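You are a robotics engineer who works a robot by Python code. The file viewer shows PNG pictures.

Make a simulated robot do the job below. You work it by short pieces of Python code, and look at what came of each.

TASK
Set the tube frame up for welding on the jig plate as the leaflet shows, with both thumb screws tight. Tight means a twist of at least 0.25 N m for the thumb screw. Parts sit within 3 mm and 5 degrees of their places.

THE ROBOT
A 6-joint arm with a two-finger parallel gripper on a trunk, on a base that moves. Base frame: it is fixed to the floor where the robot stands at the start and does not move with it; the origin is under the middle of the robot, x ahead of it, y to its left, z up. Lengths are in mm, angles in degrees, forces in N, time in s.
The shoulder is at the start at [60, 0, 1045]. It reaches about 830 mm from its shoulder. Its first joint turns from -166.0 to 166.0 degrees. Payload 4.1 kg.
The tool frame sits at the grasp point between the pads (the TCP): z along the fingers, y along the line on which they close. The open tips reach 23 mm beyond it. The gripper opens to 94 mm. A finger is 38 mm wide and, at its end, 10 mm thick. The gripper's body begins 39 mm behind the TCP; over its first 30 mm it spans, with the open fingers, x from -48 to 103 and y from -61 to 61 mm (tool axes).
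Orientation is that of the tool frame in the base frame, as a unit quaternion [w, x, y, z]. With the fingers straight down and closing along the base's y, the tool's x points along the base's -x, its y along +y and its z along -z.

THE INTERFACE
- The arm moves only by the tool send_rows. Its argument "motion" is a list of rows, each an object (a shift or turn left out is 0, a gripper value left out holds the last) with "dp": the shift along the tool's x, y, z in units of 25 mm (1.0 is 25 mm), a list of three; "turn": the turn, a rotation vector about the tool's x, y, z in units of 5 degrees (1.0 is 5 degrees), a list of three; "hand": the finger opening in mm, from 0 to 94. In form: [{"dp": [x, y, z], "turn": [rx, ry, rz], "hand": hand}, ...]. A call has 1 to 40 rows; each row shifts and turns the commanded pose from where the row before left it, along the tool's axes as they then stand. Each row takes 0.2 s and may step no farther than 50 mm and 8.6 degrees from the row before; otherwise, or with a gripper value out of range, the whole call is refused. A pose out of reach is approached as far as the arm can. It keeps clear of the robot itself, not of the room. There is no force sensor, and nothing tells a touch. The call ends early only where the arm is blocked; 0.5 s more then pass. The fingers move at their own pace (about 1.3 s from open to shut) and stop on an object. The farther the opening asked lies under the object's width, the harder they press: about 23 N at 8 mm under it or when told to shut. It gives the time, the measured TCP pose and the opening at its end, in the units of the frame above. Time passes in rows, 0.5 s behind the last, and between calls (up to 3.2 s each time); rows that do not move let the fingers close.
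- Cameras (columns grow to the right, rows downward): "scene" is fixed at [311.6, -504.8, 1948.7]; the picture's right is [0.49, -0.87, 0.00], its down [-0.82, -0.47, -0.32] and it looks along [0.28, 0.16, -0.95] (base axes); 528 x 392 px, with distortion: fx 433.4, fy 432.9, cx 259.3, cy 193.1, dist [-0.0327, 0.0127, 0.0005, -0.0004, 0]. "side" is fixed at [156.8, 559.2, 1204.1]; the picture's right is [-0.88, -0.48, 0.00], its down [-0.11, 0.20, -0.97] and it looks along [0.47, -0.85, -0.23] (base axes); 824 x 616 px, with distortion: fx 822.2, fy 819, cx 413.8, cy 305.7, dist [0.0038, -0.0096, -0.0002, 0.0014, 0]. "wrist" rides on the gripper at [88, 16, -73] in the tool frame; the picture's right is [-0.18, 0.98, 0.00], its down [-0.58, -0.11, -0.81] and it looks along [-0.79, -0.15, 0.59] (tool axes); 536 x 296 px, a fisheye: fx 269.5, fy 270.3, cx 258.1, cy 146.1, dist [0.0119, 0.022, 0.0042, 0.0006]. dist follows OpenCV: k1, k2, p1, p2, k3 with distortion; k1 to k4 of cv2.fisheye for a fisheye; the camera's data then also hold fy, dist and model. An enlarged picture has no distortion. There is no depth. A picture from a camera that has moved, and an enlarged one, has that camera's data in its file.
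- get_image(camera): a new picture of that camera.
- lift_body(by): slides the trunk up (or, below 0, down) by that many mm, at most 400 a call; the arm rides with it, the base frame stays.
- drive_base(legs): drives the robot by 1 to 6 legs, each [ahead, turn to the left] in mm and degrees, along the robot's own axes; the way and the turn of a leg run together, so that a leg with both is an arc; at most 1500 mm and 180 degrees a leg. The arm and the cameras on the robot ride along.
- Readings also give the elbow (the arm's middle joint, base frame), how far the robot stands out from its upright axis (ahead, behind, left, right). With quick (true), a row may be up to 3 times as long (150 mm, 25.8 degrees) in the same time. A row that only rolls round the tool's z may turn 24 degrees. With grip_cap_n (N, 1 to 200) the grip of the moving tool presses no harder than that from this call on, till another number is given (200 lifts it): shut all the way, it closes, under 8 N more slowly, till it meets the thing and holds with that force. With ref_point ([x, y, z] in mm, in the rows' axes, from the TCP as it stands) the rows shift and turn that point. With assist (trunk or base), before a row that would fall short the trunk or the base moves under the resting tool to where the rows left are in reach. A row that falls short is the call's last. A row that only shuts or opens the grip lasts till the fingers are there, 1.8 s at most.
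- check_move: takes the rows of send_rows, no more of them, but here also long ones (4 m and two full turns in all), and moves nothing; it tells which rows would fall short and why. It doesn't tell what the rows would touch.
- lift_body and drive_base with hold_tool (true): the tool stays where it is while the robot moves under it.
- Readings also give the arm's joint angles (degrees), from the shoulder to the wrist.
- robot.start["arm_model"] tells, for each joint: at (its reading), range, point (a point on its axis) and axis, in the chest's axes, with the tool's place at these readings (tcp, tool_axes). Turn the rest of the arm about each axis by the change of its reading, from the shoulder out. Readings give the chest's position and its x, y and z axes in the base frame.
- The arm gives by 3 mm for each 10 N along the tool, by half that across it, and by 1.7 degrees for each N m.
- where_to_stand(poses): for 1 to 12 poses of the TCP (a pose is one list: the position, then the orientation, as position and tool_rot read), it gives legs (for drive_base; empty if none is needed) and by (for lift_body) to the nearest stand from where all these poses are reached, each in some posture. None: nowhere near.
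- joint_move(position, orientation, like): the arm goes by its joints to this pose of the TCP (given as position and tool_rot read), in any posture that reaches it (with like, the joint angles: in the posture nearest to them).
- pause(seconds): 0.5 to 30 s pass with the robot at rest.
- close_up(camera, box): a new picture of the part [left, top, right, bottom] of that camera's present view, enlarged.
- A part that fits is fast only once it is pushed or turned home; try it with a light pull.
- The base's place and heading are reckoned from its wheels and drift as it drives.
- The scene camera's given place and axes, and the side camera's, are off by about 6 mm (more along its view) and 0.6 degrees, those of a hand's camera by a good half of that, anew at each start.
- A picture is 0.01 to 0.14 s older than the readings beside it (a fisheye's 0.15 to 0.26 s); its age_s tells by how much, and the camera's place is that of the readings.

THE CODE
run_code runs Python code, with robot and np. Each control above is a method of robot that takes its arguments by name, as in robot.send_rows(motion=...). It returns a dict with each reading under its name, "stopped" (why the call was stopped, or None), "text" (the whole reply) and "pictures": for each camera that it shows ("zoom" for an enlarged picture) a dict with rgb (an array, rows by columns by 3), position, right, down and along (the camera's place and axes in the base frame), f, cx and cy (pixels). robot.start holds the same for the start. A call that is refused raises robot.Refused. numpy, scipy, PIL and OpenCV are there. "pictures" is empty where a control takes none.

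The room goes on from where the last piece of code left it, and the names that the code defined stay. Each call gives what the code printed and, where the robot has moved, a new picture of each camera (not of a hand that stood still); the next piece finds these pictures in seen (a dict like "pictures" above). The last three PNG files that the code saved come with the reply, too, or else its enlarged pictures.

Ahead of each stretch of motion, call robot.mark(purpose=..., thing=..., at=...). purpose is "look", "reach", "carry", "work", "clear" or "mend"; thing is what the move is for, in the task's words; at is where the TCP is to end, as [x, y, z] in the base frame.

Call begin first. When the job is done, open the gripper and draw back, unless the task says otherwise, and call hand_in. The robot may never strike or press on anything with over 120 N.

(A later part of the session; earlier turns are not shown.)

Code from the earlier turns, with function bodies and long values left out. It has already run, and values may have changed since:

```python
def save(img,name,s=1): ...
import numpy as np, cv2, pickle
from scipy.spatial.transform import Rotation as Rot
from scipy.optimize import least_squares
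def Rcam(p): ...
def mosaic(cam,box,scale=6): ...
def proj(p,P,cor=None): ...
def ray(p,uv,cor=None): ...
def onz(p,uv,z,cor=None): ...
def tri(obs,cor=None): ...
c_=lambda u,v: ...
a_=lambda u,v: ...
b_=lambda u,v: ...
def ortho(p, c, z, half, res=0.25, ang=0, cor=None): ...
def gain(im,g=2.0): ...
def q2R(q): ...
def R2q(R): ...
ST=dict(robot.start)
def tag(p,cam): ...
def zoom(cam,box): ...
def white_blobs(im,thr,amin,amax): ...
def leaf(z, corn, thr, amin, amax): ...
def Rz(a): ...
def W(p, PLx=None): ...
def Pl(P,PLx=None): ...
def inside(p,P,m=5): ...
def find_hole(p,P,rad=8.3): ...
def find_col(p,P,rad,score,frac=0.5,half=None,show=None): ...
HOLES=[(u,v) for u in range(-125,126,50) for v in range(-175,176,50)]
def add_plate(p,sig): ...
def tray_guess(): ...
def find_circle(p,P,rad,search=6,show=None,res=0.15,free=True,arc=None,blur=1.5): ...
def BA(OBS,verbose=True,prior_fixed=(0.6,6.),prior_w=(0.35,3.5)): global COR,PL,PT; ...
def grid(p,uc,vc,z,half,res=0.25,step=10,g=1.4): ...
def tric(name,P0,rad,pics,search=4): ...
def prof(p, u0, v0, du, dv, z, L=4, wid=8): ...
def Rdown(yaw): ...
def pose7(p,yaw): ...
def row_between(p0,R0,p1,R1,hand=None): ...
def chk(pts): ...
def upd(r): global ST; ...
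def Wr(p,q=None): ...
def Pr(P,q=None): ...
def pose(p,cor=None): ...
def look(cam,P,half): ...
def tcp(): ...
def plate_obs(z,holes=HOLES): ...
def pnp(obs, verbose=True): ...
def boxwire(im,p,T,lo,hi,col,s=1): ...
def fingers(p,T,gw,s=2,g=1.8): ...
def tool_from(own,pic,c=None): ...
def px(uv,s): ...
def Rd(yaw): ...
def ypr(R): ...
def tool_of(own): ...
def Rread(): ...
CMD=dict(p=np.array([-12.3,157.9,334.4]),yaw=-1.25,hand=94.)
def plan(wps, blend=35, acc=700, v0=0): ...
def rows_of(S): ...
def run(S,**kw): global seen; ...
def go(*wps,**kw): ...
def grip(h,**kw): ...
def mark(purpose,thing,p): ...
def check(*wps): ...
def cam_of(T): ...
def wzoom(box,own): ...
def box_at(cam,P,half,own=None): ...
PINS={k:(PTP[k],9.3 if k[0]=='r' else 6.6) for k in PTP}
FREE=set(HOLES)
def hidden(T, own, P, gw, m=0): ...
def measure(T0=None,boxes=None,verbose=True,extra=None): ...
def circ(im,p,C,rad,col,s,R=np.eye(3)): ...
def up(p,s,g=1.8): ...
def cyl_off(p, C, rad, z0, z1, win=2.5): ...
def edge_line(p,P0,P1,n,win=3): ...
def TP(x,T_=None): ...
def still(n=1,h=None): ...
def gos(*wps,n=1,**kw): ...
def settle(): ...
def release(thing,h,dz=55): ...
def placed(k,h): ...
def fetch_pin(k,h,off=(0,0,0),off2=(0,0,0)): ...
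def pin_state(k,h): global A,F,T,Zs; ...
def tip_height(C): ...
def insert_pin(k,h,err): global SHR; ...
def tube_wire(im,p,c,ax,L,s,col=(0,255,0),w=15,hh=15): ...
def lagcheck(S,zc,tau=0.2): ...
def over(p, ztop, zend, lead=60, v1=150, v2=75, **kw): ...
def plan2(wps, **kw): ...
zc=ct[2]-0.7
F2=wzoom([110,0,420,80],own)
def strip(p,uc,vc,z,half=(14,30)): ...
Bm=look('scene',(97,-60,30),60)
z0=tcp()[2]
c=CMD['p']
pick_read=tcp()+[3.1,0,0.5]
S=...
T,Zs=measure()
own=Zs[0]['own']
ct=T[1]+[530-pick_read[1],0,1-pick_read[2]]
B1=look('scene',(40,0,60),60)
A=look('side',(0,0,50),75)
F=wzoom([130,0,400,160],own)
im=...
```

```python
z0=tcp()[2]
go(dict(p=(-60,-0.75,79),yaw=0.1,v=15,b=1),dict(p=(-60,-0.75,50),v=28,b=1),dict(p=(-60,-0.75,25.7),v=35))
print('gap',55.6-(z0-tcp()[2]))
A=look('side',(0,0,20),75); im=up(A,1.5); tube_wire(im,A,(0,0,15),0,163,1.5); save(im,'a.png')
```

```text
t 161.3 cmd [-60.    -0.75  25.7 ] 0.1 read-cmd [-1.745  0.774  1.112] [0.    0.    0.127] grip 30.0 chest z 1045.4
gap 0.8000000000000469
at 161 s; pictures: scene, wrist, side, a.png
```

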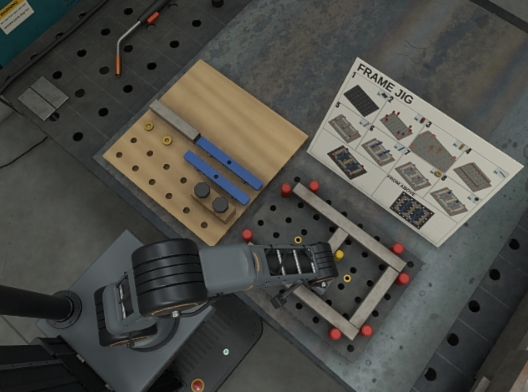

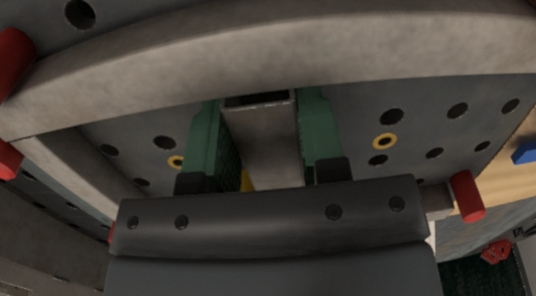

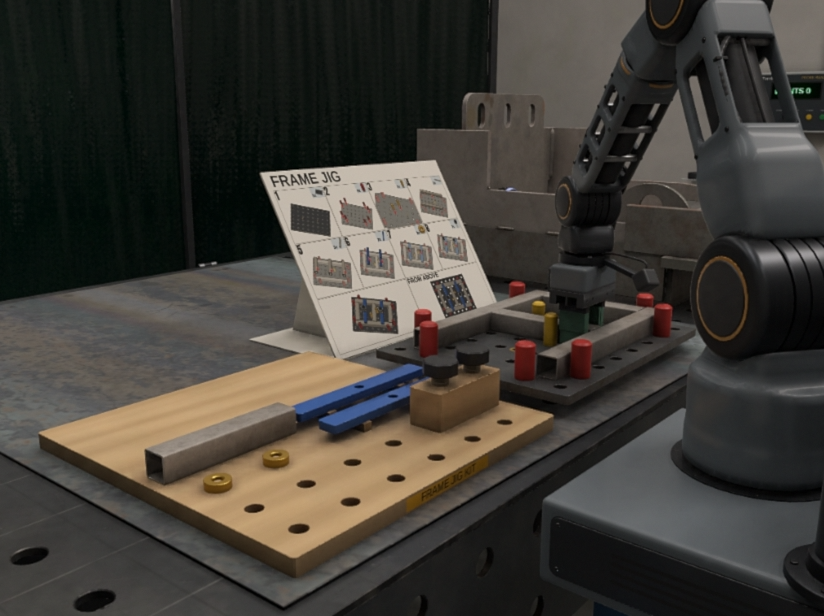

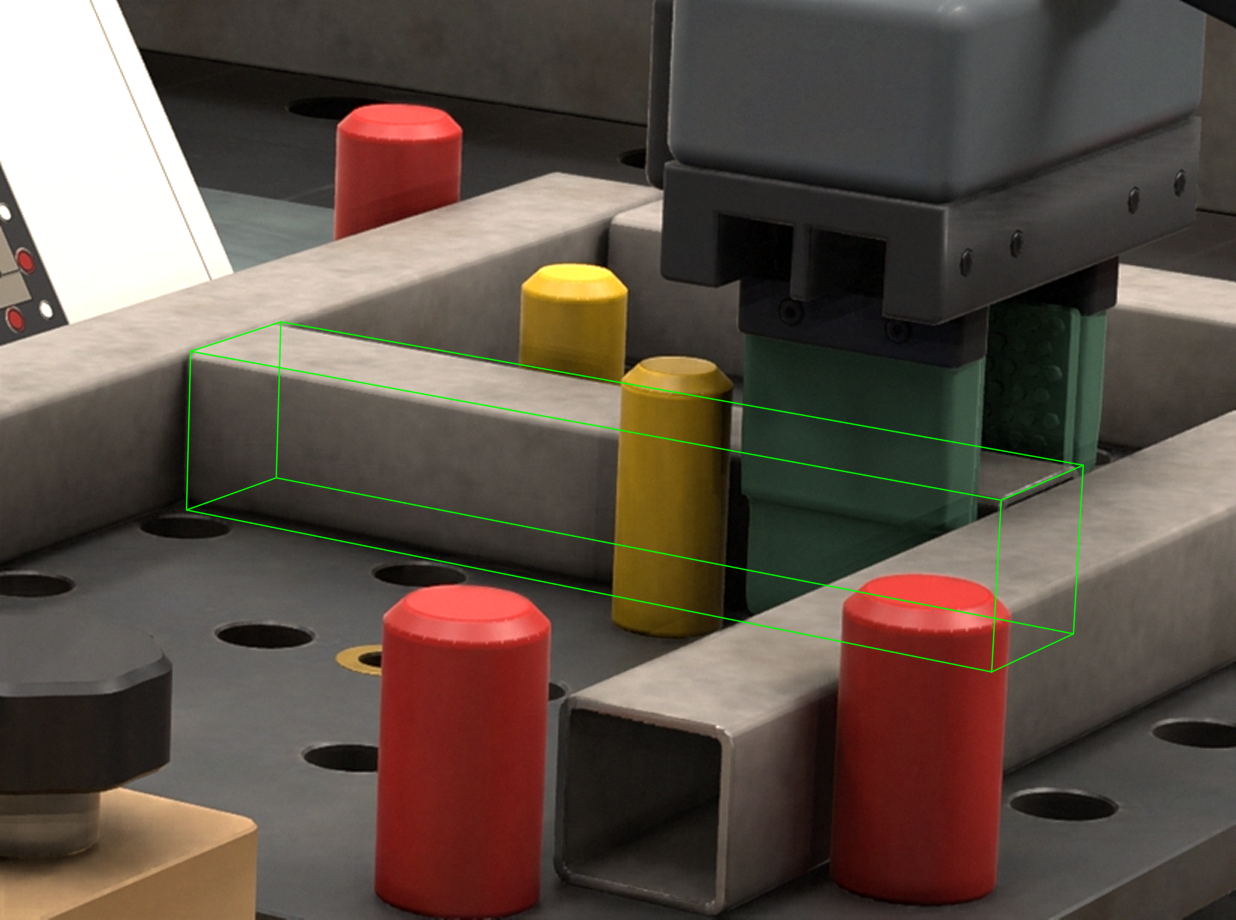

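```python
def simpath(S,tau=0.2):
    P=np.vstack([np.append(CMD['p'],CMD['yaw']),S[:,:4]]); t=np.arange(len(P))*0.2; tt=np.arange(0,t[-1]+1,0.01)
    U=np.stack([np.interp(tt,t,P[:,k]) for k in range(4)],1); y=U[0].copy(); Y=[]
    for u in U: y=y+(u-y)*0.01/tau; Y.append(y)
    return np.array(Y)
def lag2(S,zup,zdown):
    Y=simpath(S); i=np.argmax(Y[:,2]>zup); j=len(Y)-1-np.argmax(Y[::-1,2]>zdown)
    print('rows',len(S),'drift on the way up',Y[i,[0,1,3]]-Y[0,[0,1,3]],'on the way down',Y[j,[0,1,3]]-Y[-1,[0,1,3]])
release('short tube',44)
c=CMD['p']
mark('reach','short tube',(48,538,14))
S=plan2([dict(p=(c[0],c[1],110),v=110),dict(p=(46.8,537.3,104),yaw=90,hand=46),dict(p=(46.8,537.3,15),v=70)],blend=22)
lag2(S,71,41); run(S)
pick_read=tcp()+[3.1,0,0.5]; print(pick_read)
if abs(pick_read[2]-14.5)>3.5: raise RuntimeError('not down')
grip(20); pick_read=tcp()+[3.1,0,0.5]; print('pick at',pick_read)
mark('carry','short tube',(0,147,28))
S=plan2([dict(p=(46.8,537.3,32),v=70,b=5),dict(p=(46.8,537.3,116),v=180),dict(p=(-1.3,143.3,116),yaw=0,v=200),dict(p=(-1.3,143.3,65),v=60)],blend=22,acc=500)
lag2(S,40,76); run(S); settle()
T,Zs=measure(); own=Zs[0]['own']
ct=T[1]+[538-pick_read[1],0,1-pick_read[2]]; print('tube centre guess',ct); zc=ct[2]
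F2=wzoom([110,0,420,80],own)
save(np.vstack([strip(F2,-82,150,zc+15,(8,30)),strip(F2,-82,150,zc-15,(8,30)),strip(F2,-82,150,28,(8,30))]),'a.png')
A=look('side',(0,147,40),85); im=up(A,1.5); tube_wire(im,A,ct,0,163,1.5); save(im,'b.png')
```

```text
t 162.1 cmd [-60.    -0.75  25.7 ] 0.1 read-cmd [-2.64   0.104 -1.088] [0.114 0.01  0.127] grip 44.1 chest z 1045.2
rows 24 drift on the way up [0.099 0.499 0.095] on the way down [-0.035 -0.177 -0.003]
t 167.3 cmd [ 46.8 537.3  15. ] 90.0 read-cmd [-2.116  2.184 -1.288] [ 0.059  0.249 89.998] grip 44.9 chest z 1045.2
[ 47.784 539.484  14.212]
t 168.0 cmd [ 46.8 537.3  15. ] 90.0 read-cmd [-1.132  2.361 -0.988] [ 0.074  0.088 89.998] grip 29.6 chest z 1045.2
pick at [ 48.768 539.661  14.512]
rows 23 drift on the way up [0. 0. 0.] on the way down [0.088 0.721 0.012]
t 173.1 cmd [ -1.3 143.3  65. ] 0.0 read-cmd [-3.352 -0.677 -0.888] [0.114 0.01  0.241] grip 29.5 chest z 1045.2
n 7 med 0.19 true-cmd [ 0.338 -0.34  -1.209] ypr [ 0.014 -0.215  0.141] | true-read [ 3.591  0.32  -0.421] | true-camgiven [-3.253 -3.411 -0.607] [0.11  0.054 0.247]
tube centre guess [ -2.623 142.96   50.279]
at 174 s; pictures: scene, wrist, side, a.png, b.png
```

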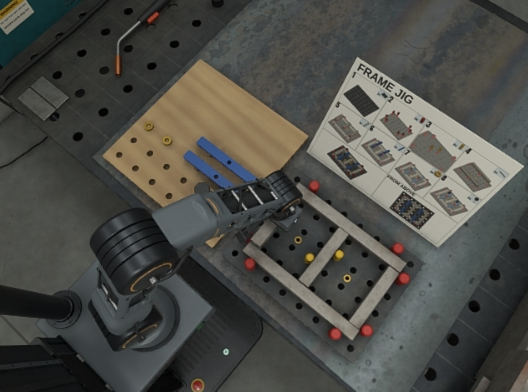

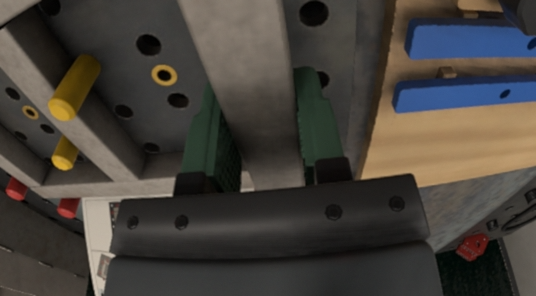

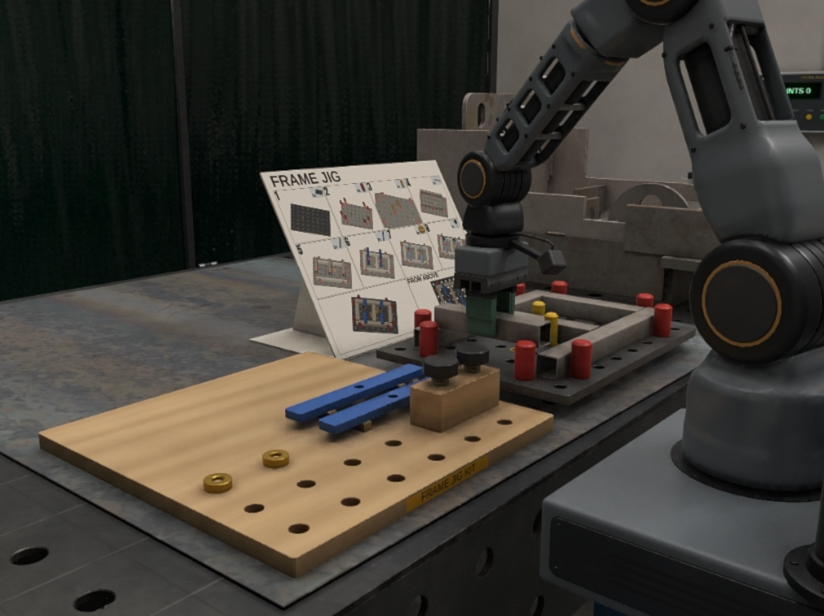

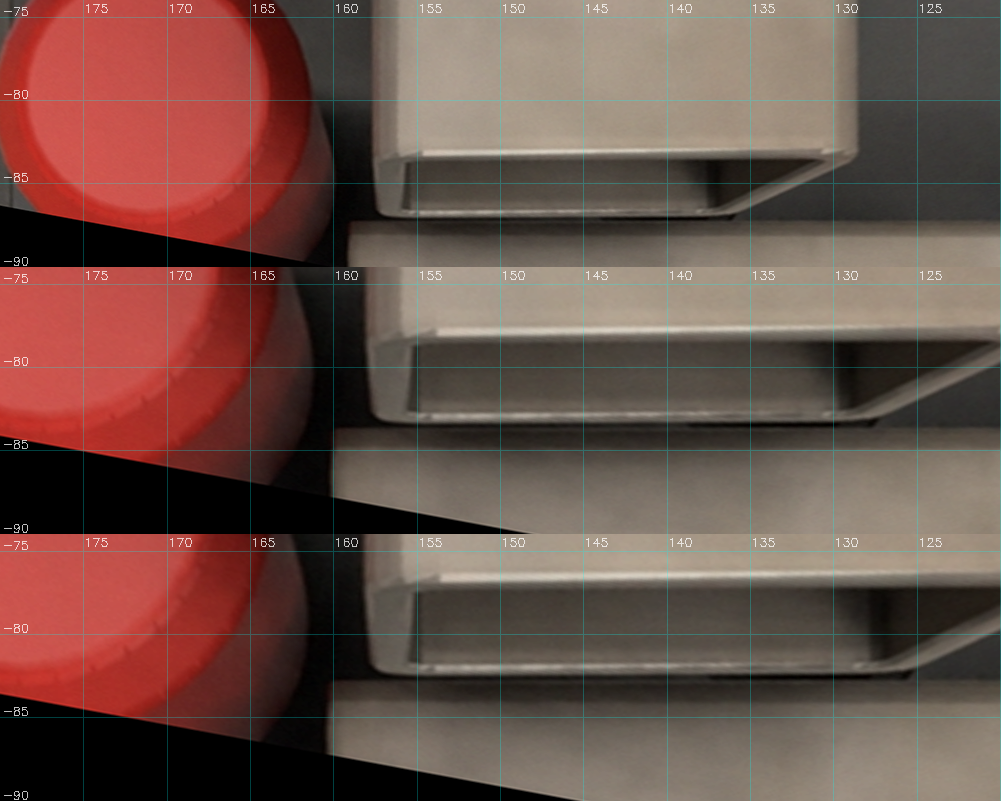

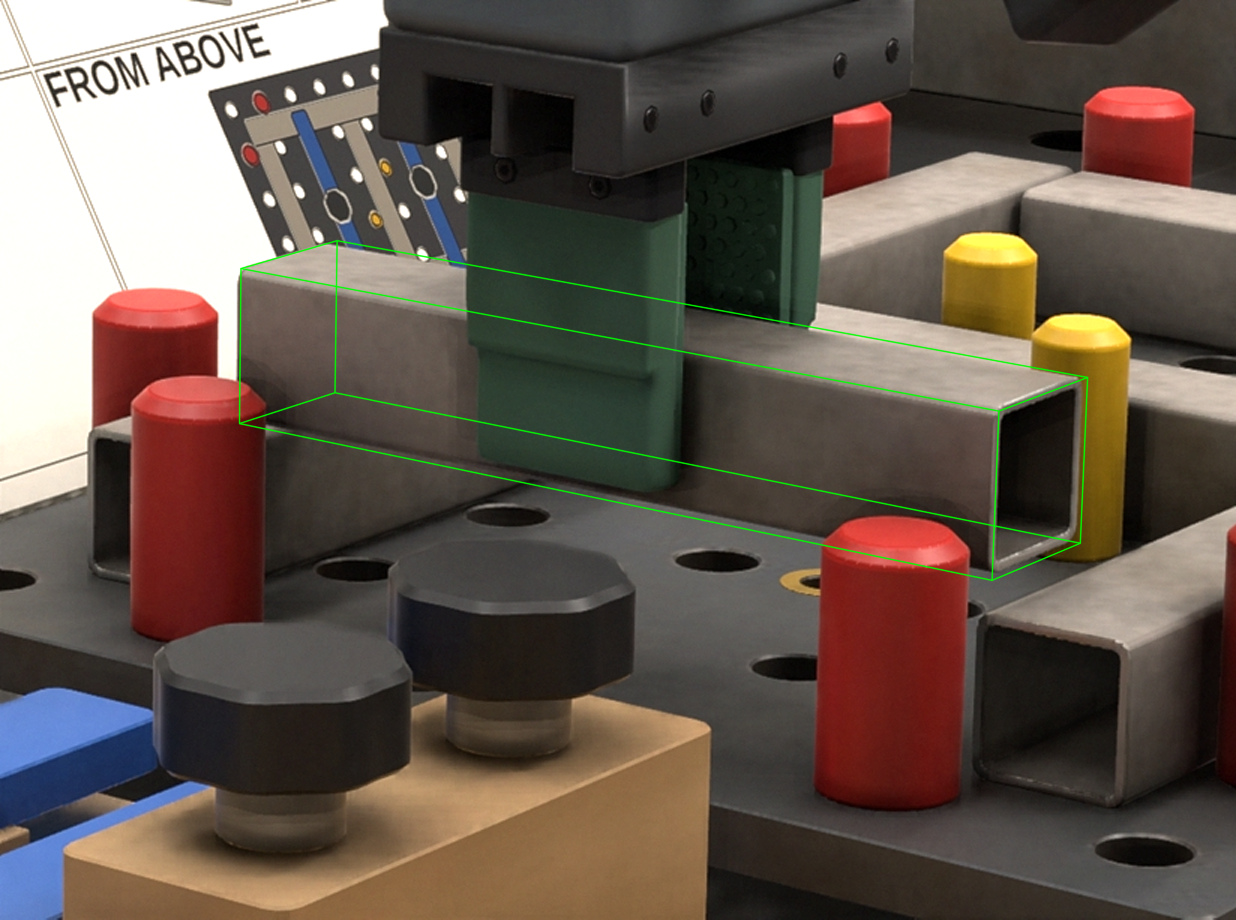

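```python
z0=tcp()[2]
go(dict(p=(0.4,146.5,63.5),yaw=-0.15,v=12,b=1),dict(p=(0.4,146.5,53),v=20,b=1),dict(p=(0.4,146.5,31.5),v=40,b=1.5),dict(p=(0.4,148.4,30.5),v=15,b=1),dict(p=(0.4,148.4,28.3),v=15))
gap=35.9-(z0-tcp()[2]); print('gap',gap)
if gap>2.5: raise RuntimeError('not down')
release('short tube',44)
for h in list(FREE):
    if h[1]==125 and abs(h[0])<100: FREE.discard(h)
c=CMD['p']
mark('reach','blue clamp strap',(48,342,16))
S=plan2([dict(p=(c[0],c[1],108),v=120),dict(p=(47.2,340.8,108),yaw=90,hand=42),dict(p=(47.2,340.8,17),v=75)],blend=22)
lag2(S,71,31); run(S); settle()
pick_read=tcp()+[3.1,0,0.5]; print(pick_read)
T=(Rread(),pick_read); own=cam_of(T)
A=look('side',T[1]+[0,0,-5],80); F=wzoom([130,0,400,200],own)
im=fingers(A,T,42,1.4); tube_wire(im,A,(48,342,1),90,214,1.4,w=12.5,hh=5); save(im,'a.png')
im=fingers(F,T,42,2); tube_wire(im,F,(48,342,1),90,214,2,w=12.5,hh=5); circ(im,F,(48,342,6),5.7,(0,255,0),2); save(im,'b.png')
B=zoom('scene',[225,160,425,360]); im=up(B,2.4,1.5)
for c_,a_2,L in [((97,0,15),90,324),((-97,0,15),90,324),((0,147,15),0,163),((0,0,15),0,163),((0,-147,15),0,163)]: tube_wire(im,B,c_,a_2,L,2.4)
save(im,'c.png')
```

```text
t 175.6 cmd [  0.4 148.4  28.3] -0.15 read-cmd [-2.074  0.247 -0.188] [-0.104 -0.124 -0.102] grip 29.6 chest z 1045.3
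gap -0.20000000000002416
t 176.3 cmd [  0.4 148.4  28.3] -0.15 read-cmd [ 0.022  2.15  -1.288] [0.    0.    0.013] grip 44.0 chest z 1045.2
rows 23 drift on the way up [0.061 0.249 0.181] on the way down [-0.02  -0.08  -0.002]
t 181.5 cmd [ 47.2 340.8  17. ] 90.0 read-cmd [-1.021  1.111 -1.588] [-0.088  0.074 89.924] grip 42.7 chest z 1045.2
[ 49.163 341.992  16.212]
at 182 s; pictures: scene, wrist, side, a.png, b.png, c.png
```

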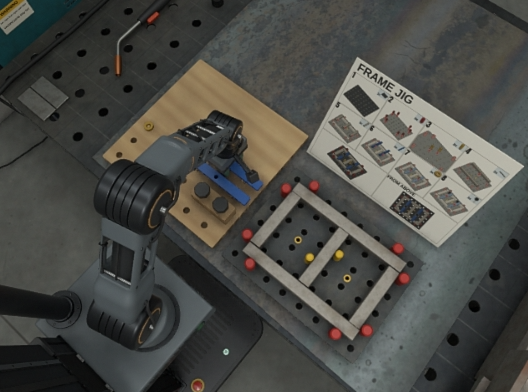

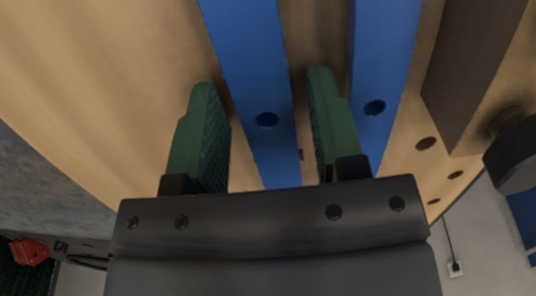

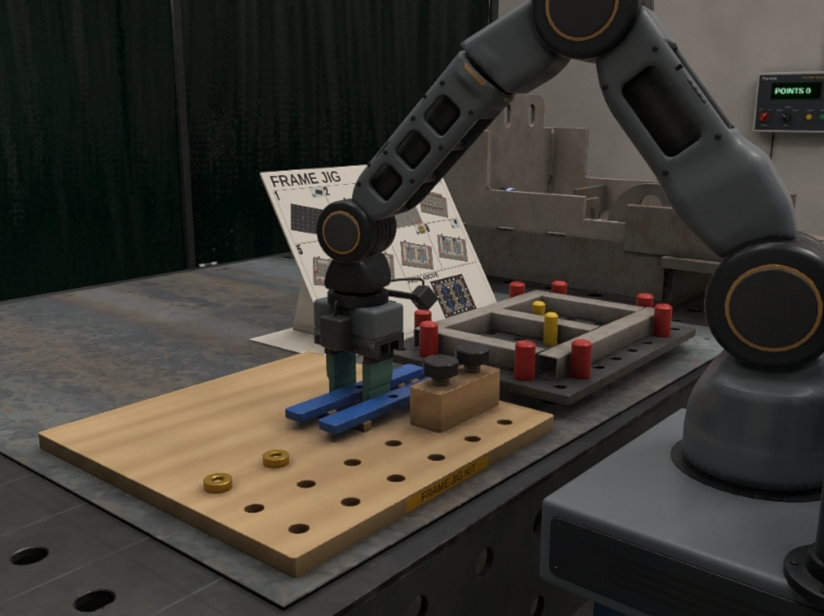

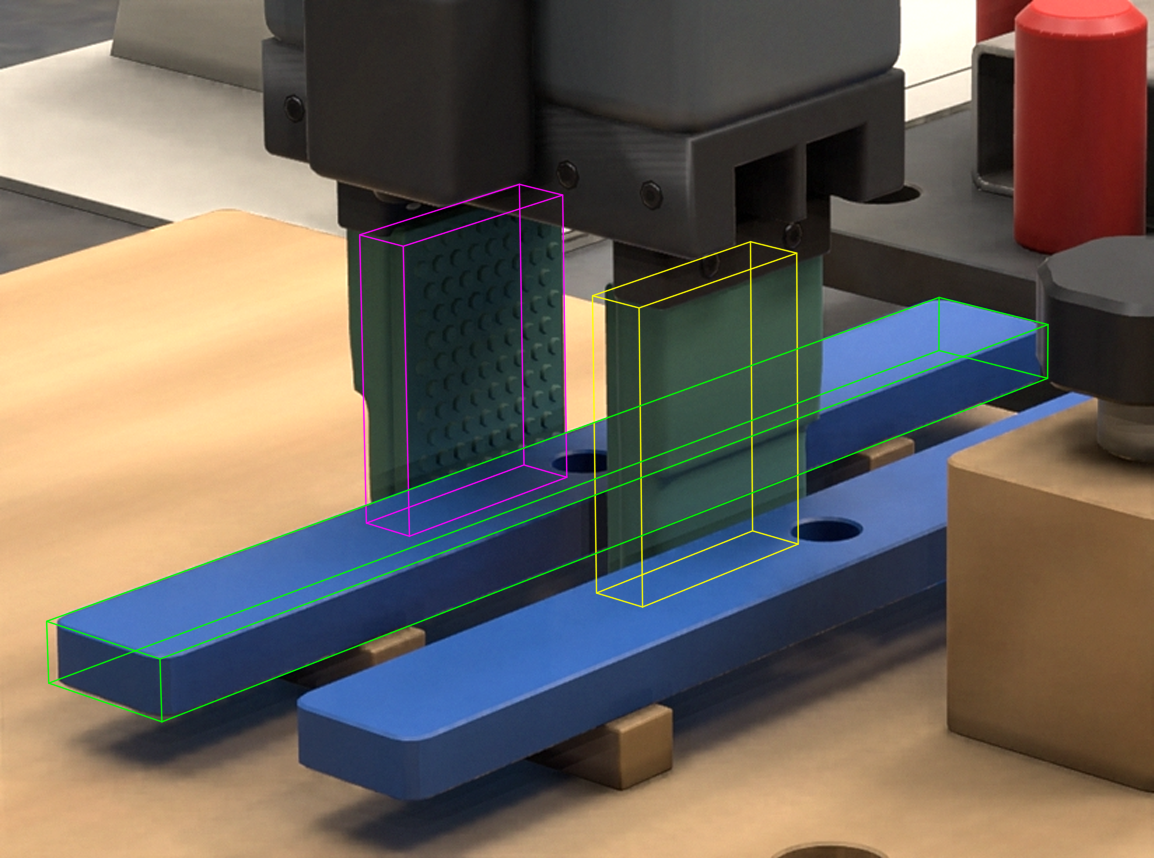

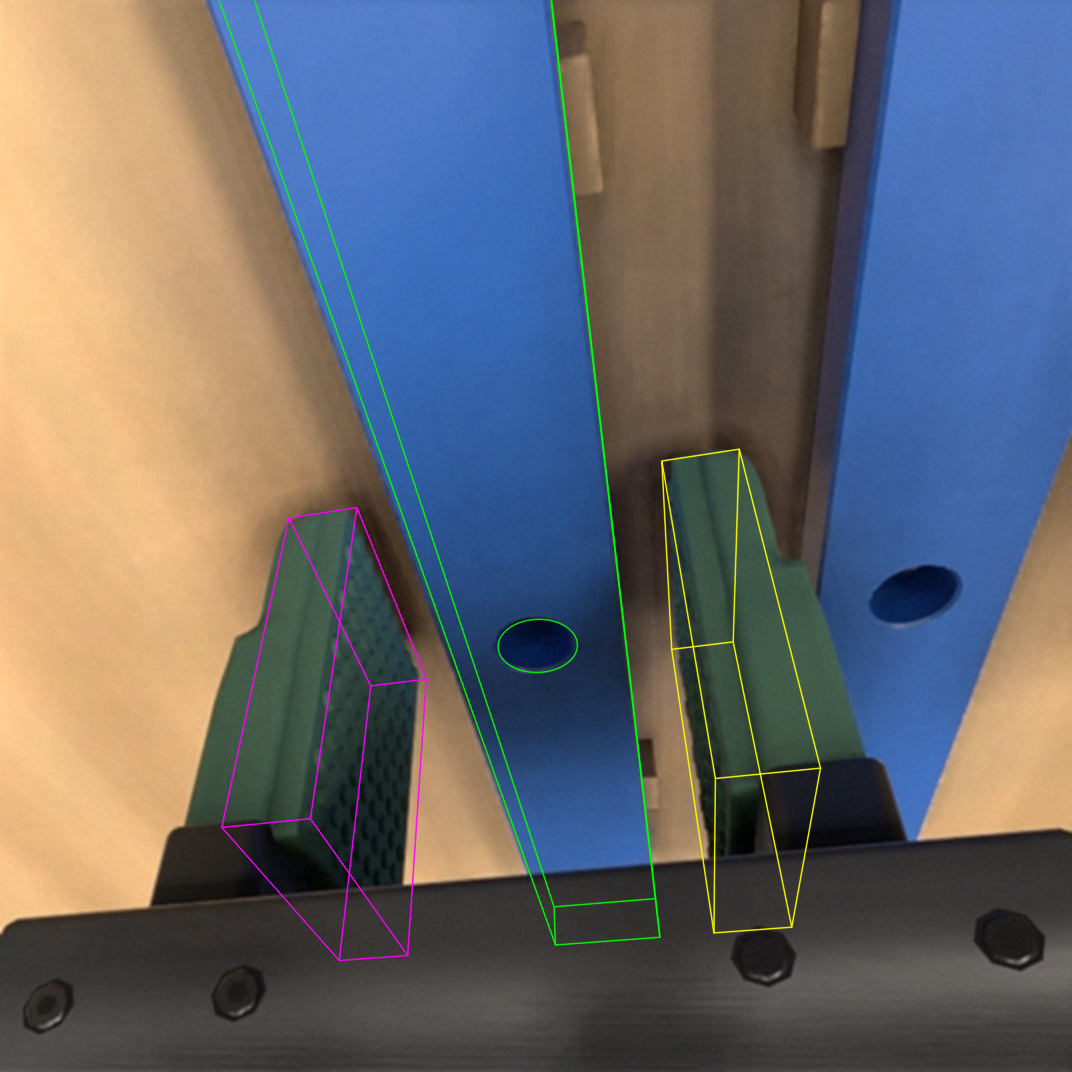

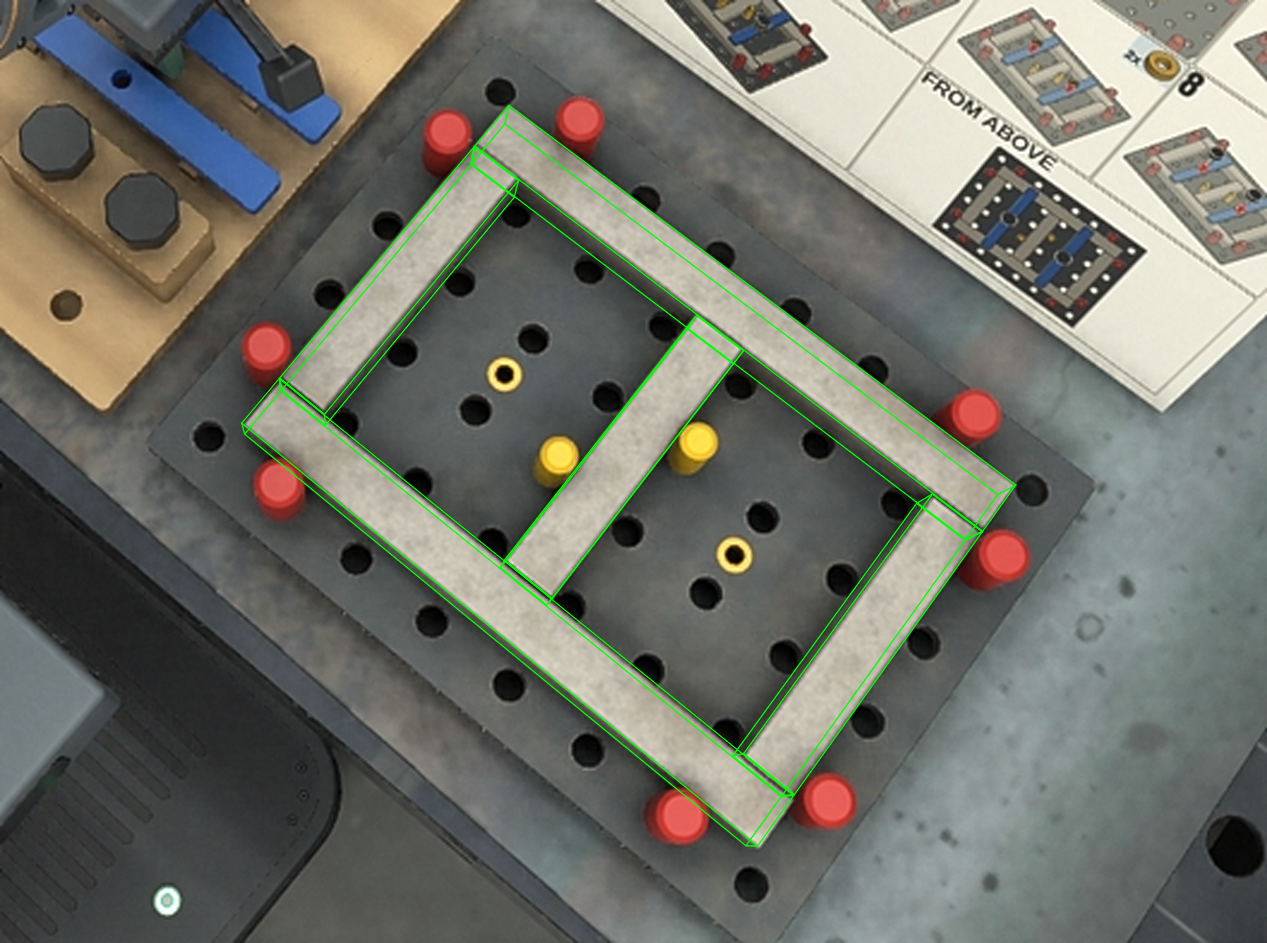

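```python
grip(15)
mark('carry','blue clamp strap',(0,-75,50))
c=CMD['p']
S=plan2([dict(p=(c[0],c[1],30),v=60,b=5),dict(p=(c[0],c[1],114),v=160),dict(p=(-1.3,-75.7,114),yaw=0,v=200),dict(p=(-1.3,-75.7,56),v=75)],blend=22,acc=450)
lag2(S,80,70); run(S); settle()
def strap_state(v0,du=0,dz=10):
    global T,Zs,own,F,A
    T,Zs=measure(); own=Zs[0]['own']
    P=T[1]+[du,0,-dz]; F=wzoom(box_at('wrist',P,45,own),own); sh=[]
    A=look('side',(0,v0,40),90)
    # top height from the side view: the far top edge against the background
    zs=[edge_line(A,np.array([u-8,T[1][1]+12.5,P[2]-0.3]),np.array([u+8,T[1][1]+12.5,P[2]-0.3]),(0,0,1),2.5) for u in (-80,-50,50,80)]; print('top edge dz',zs)
    f=find_circle(F,P,5.6,3,sh,blur=1.5); Hc=onz(F,f[0],P[2]); print('hole',Hc,f[1:])
    im=up(A,1.5); tube_wire(im,A,Hc-[0,0,5],0,214,1.5,w=12.5,hh=5); save(im,'a.png')
    im=up(F,1.5,2.5); circ(im,F,Hc,5.7,(0,255,0),1.5); tube_wire(im,F,Hc-[0,0,5],0,214,1.5,w=12.5,hh=5); save(im,'b.png')
    B=look('scene',(0,v0,45),75); im=up(B,2.4,1.5); tube_wire(im,B,Hc-[0,0,5],0,214,2.4,w=12.5,hh=5); save(im,'c.png')
    return Hc
Hc=strap_state(-75)
```

```text
t 183.0 cmd [ 47.2 340.8  17. ] 90.0 read-cmd [-1.253  1.273 -1.388] [-0.161 -0.014 89.924] grip 26.0 chest z 1045.2
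rows 23 drift on the way up [-0.356 -3.055 -0.792] on the way down [0.102 0.88  0.014]
t 188.2 cmd [ -1.3 -75.7  56. ] 0.0 read-cmd [-0.274  0.713 -2.988] [-0.02   0.228  0.013] grip 26.0 chest z 1045.2
few 1
Traceback (most recent call last):
  File "code53", line 19, in <module>
    Hc=strap_state(-75)
  File "code53", line 10, in strap_state
    P=T[1]+[du,0,-dz]; F=wzoom(box_at('wrist',P,45,own),own); sh=[]
      ~^^^
TypeError: 'NoneType' object is not subscriptable
at 189 s; pictures: scene, wrist, side, 384_zoom.png, 385_zoom.png, 386_zoom.png
```

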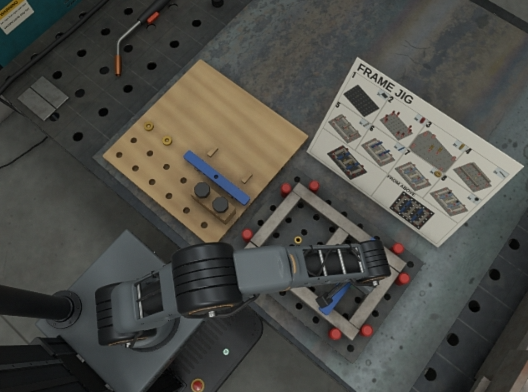

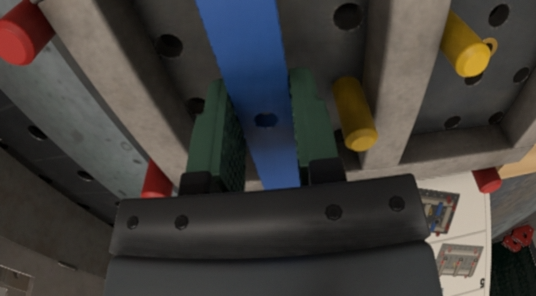

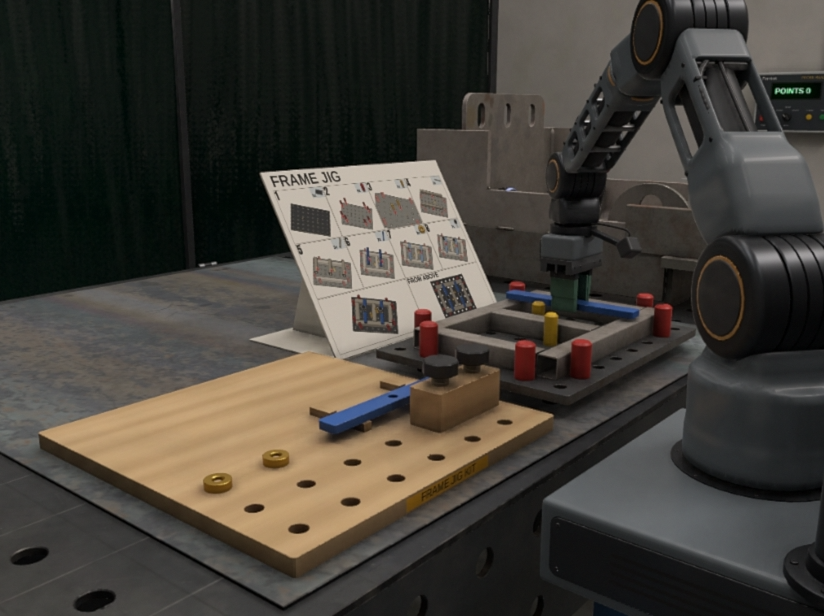

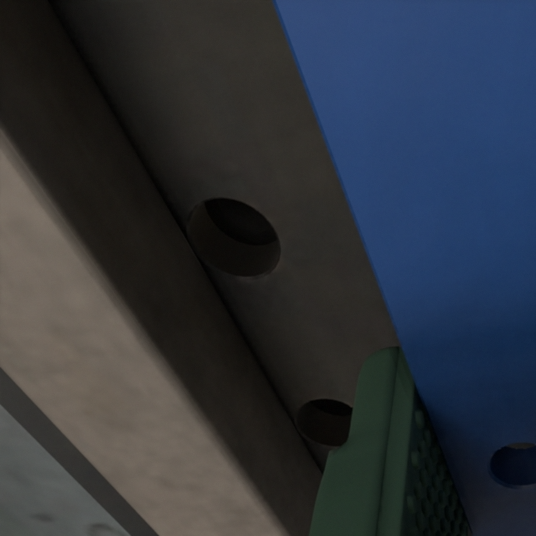

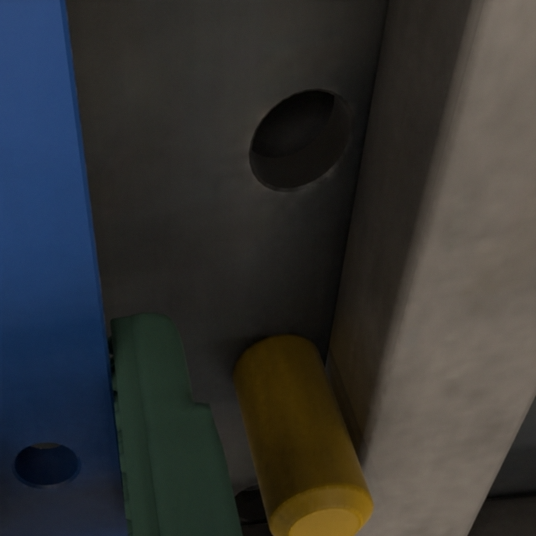

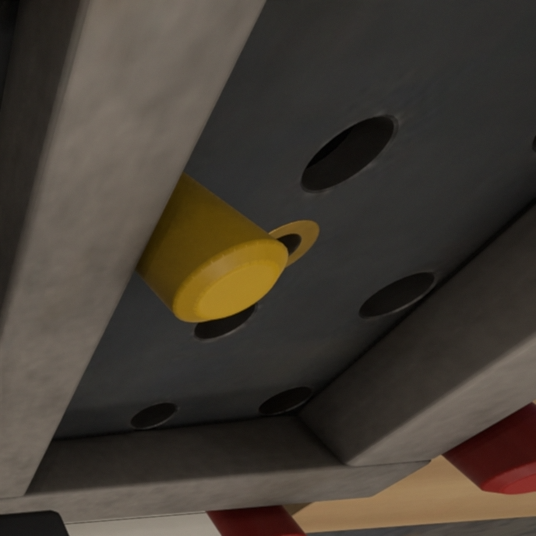

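```python
RB=np.array([3.35,-0.55,0.45])
def occl(own,P):
    # sight line blocked by frame parts?
    s=own[1]+np.linspace(0,0.985,300)[:,None]*(P-own[1]); u,v,z=s.T
    b=(z<30.3)&(np.abs(v)<163)&(np.abs(u)<113)&((np.abs(u)>82)|(np.abs(v)<15.3)|(np.abs(v)>131.8))
    for k,(C,r_) in PINS.items():
        if np.linalg.norm(C-P)>13: b|=(z<C[2])&(np.hypot(u-C[0],v-C[1])<r_+3.3)
    for lo,hi in BLOCK: b|=np.all((s>lo)&(s<hi),axis=1)
    return b.any()
BLOCK=[]
def measure2(extra={},boxes=None,show=True):
    R0=Rread()@Rot.from_rotvec(np.radians([0.02,-0.14,0.04])).as_matrix(); T=(R0,tcp()+RB); T0=T; own=cam_of(T)
    boxes=boxes or ([0,0,150,150],[110,0,270,130],[250,0,410,130],[386,0,536,150],[150,0,390,60])
    Zs=[wzoom(b,own) for b in boxes]
    feats=[(np.array([h[0],h[1],-0.3]),8.2,0.25) for h in HOLES if not any(np.hypot(*(C[:2]-h))<5 for C,_ in PINS.values())]+[(P,r_,0.2) for P,r_ in PINS.values()]+[(np.array([0,v,0.1]),9,0.15) for v in (75,-75)]+[(P,r_,0.2) for P,r_ in extra.values()]
    for it in range(2):
        obs=[];sh=[]
        for P,rad,sg in feats:
            d=P-own[1]
            if -d[2]/np.linalg.norm(d)<0.33: continue
            rim=[P+rad*np.array([np.cos(a),np.sin(a),0]) for a in np.arange(8)*np.pi/4]
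            if sum(occl(own,Q) or hidden(T,own,Q,ST['grip_width'],1) for Q in rim)>1: continue
            c=[z for z in Zs if all(inside(z,Q) for Q in rim)]
            if not c: continue
            z=max(c,key=lambda z:z['f']); z['own']=own
            zz=dict(z,rgb=gain(z['rgb'],2.0) if P[2]<1 else z['rgb']); s_=[]
            f=find_circle(zz,P,rad,3 if it==0 else 1.2,s_,blur=2)
            if f and f[2]>58 and f[3]<0.22 and abs(f[1]-rad)<0.45: obs.append((z,P,f[0],z['f']*sg/np.linalg.norm(d))); sh+=s_
        def res(x):
            o=cam_of((Rot.from_rotvec(x[:3]).as_matrix()@R0,T0[1]+x[3:]))
            for z in Zs: z['own']=o
            return np.concatenate([(proj(z,P)-uv)/sg for z,P,uv,sg in obs]+[x[:3]/np.radians(0.13),x[3:]/1.0])
        s=least_squares(res,np.zeros(6),loss='soft_l1',f_scale=1.5,x_scale=[.01]*3+[1]*3); res(s.x); own=Zs[0]['own']; T=tool_of(own)
    print('n',len(obs),'med',round(float(np.median(np.abs(s.fun))),2),'true',T[1],'true-cmd',T[1]-CMD['p'],'ypr',ypr(T[0]),'from prior',s.x[3:],np.degrees(s.x[:3]),'sd',np.sqrt(np.diag(np.linalg.inv(s.jac.T@s.jac)))[3:])
    return T,Zs
def strap_state(v0,du=0,dz=10):
    global T,Zs,own,F,A
    BLOCK.append((np.array([-108,v0-14,33]),np.array([108,v0+14,47])))
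    T,Zs=measure2(); own=Zs[0]['own']; BLOCK.pop()
    P=T[1]+[du,0,-dz]; F=wzoom(box_at('wrist',P,45,own),own); sh=[]
    A=look('side',(0,v0,40),90)
    zs=[edge_line(A,np.array([u-8,T[1][1]+13,P[2]-0.3]),np.array([u+8,T[1][1]+13,P[2]-0.3]),(0,0,1),2.5) for u in (-80,-50,50,80)]; print('top edge dz',zs)
    f=find_circle(dict(F,rgb=gain(F['rgb'],2)),P,5.6,3,sh,blur=1.5); Hc=onz(F,f[0],P[2]); print('hole',Hc,f[1:])
    im=up(A,1.5); tube_wire(im,A,Hc-[0,0,5],0,213.5,1.5,w=13,hh=5); save(im,'a.png')
    im=up(F,1.5,2.5); circ(im,F,Hc,5.7,(0,255,0),1.5); tube_wire(im,F,Hc-[0,0,5],0,213.5,1.5,w=13,hh=5); save(im,'b.png')
    B=look('scene',(0,v0,45),75); im=up(B,2.4,1.5); tube_wire(im,B,Hc-[0,0,5],0,213.5,2.4,w=13,hh=5); save(im,'c.png')
    return Hc
Hc=strap_state(-75)
```

```text
n 9 med 0.48 true [  0.436 -74.065  54.056] true-cmd [ 1.736  1.635 -1.944] ypr [-0.077  0.138 -0.165] from prior [-1.456  1.552  0.294] [-0.037  0.049 -0.138] sd [0.064 0.107 0.087]
top edge dz [0.02, -0.1, -0.55, -0.67]
hole [ -0.411 -73.818  44.056] (np.float64(5.497294324893827), np.int64(83), np.float64(0.0654260538014174))
at 189 s; pictures: a.png, b.png, c.png
```

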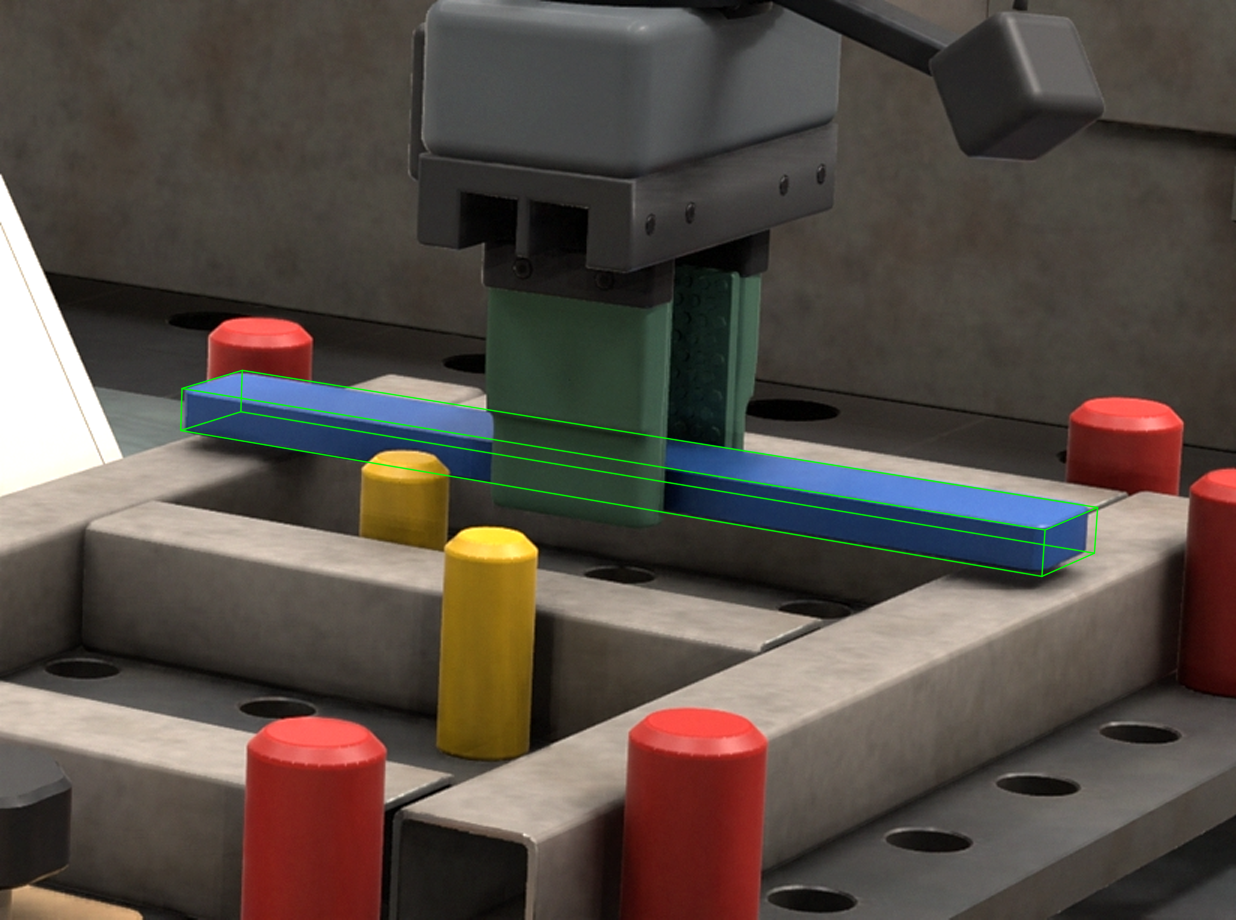

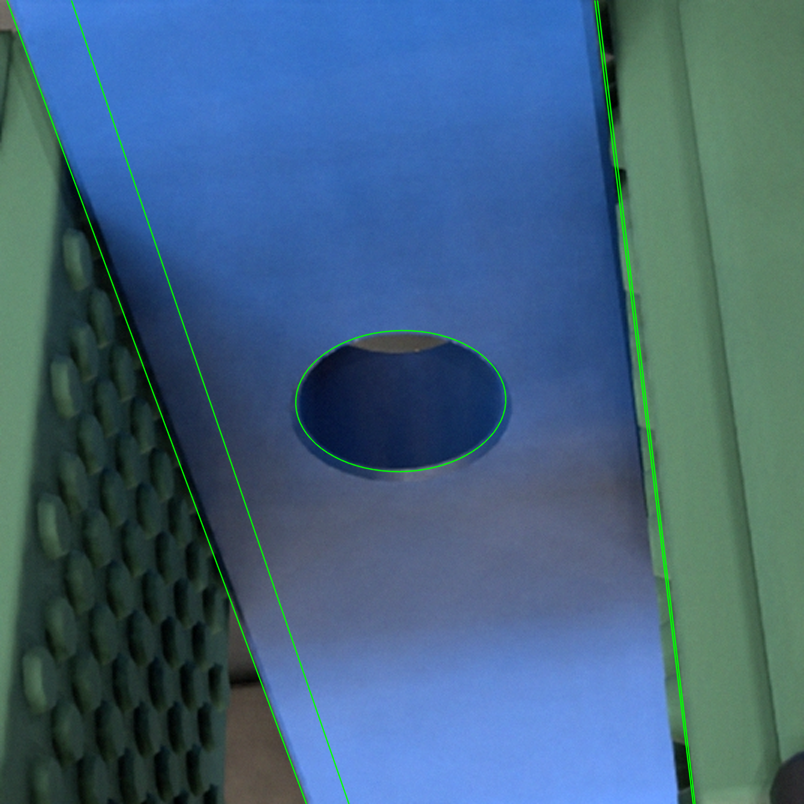

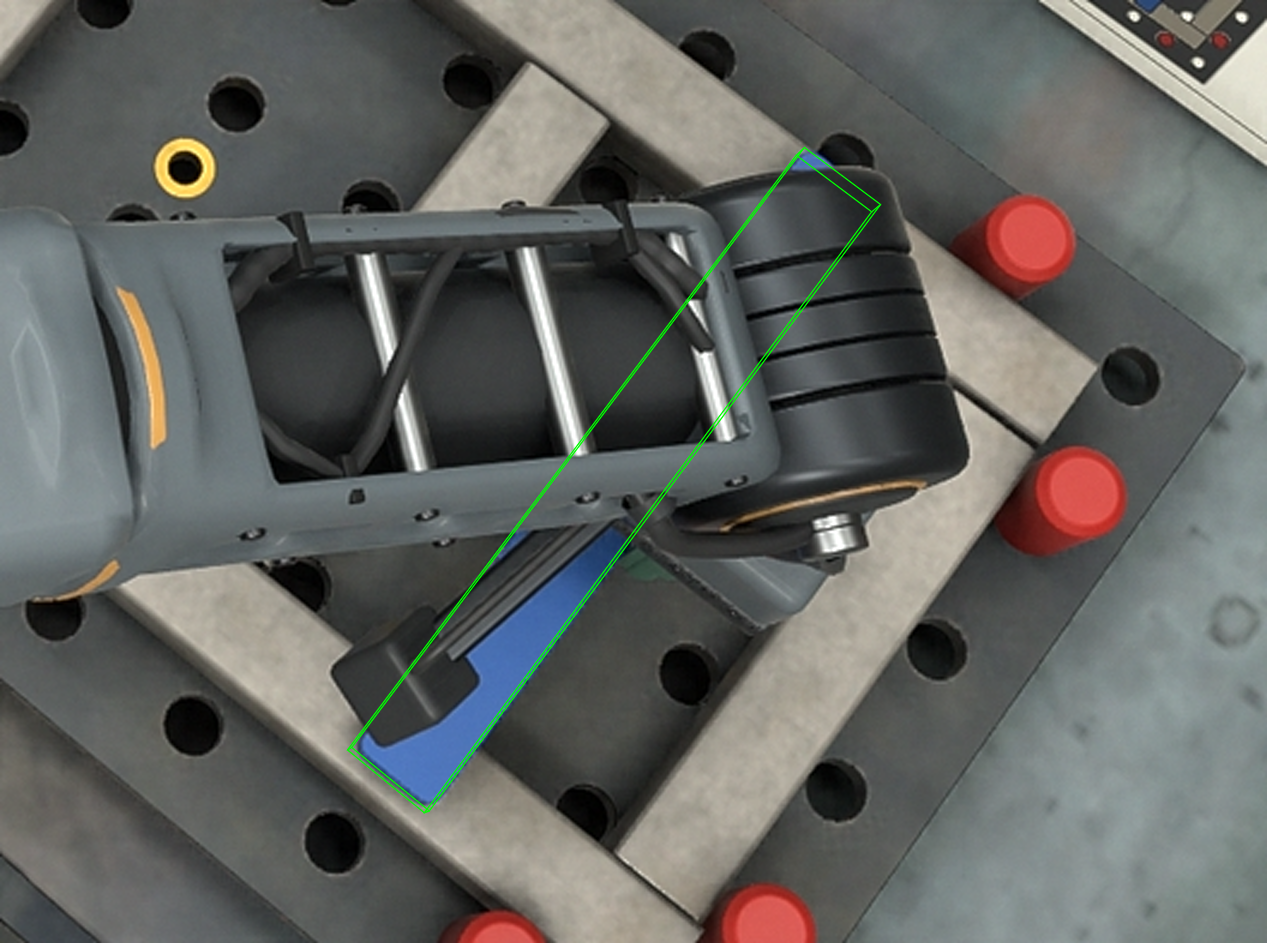

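```python
c=CMD['p']+[-0.1,-1.1,0]
go(dict(p=(c[0],c[1],54.8),v=10,b=0.5),dict(p=(c[0],c[1],51.6),v=12)); settle()
Hc=strap_state(-75,dz=10.3)
```

```text
t 189.4 cmd [ -1.4 -76.8  51.6] 0.0 read-cmd [-1.195  0.715 -0.888] [-0.02   0.228  0.013] grip 26.0 chest z 1045.2
n 7 med 0.29 true [  0.569 -76.26   50.857] true-cmd [ 1.969  0.54  -0.743] ypr [-0.069 -0.    -0.162] from prior [-0.204  0.473 -0.105] [-0.039  0.025 -0.134] sd [0.137 0.136 0.185]
top edge dz [-0.31, -0.37, -0.58, -0.64]
hole [  0.072 -76.056  40.557] (np.float64(5.535356004693784), np.int64(83), np.float64(0.08333882589791246))
at 190 s; pictures: scene, wrist, side, a.png, b.png, c.png
```

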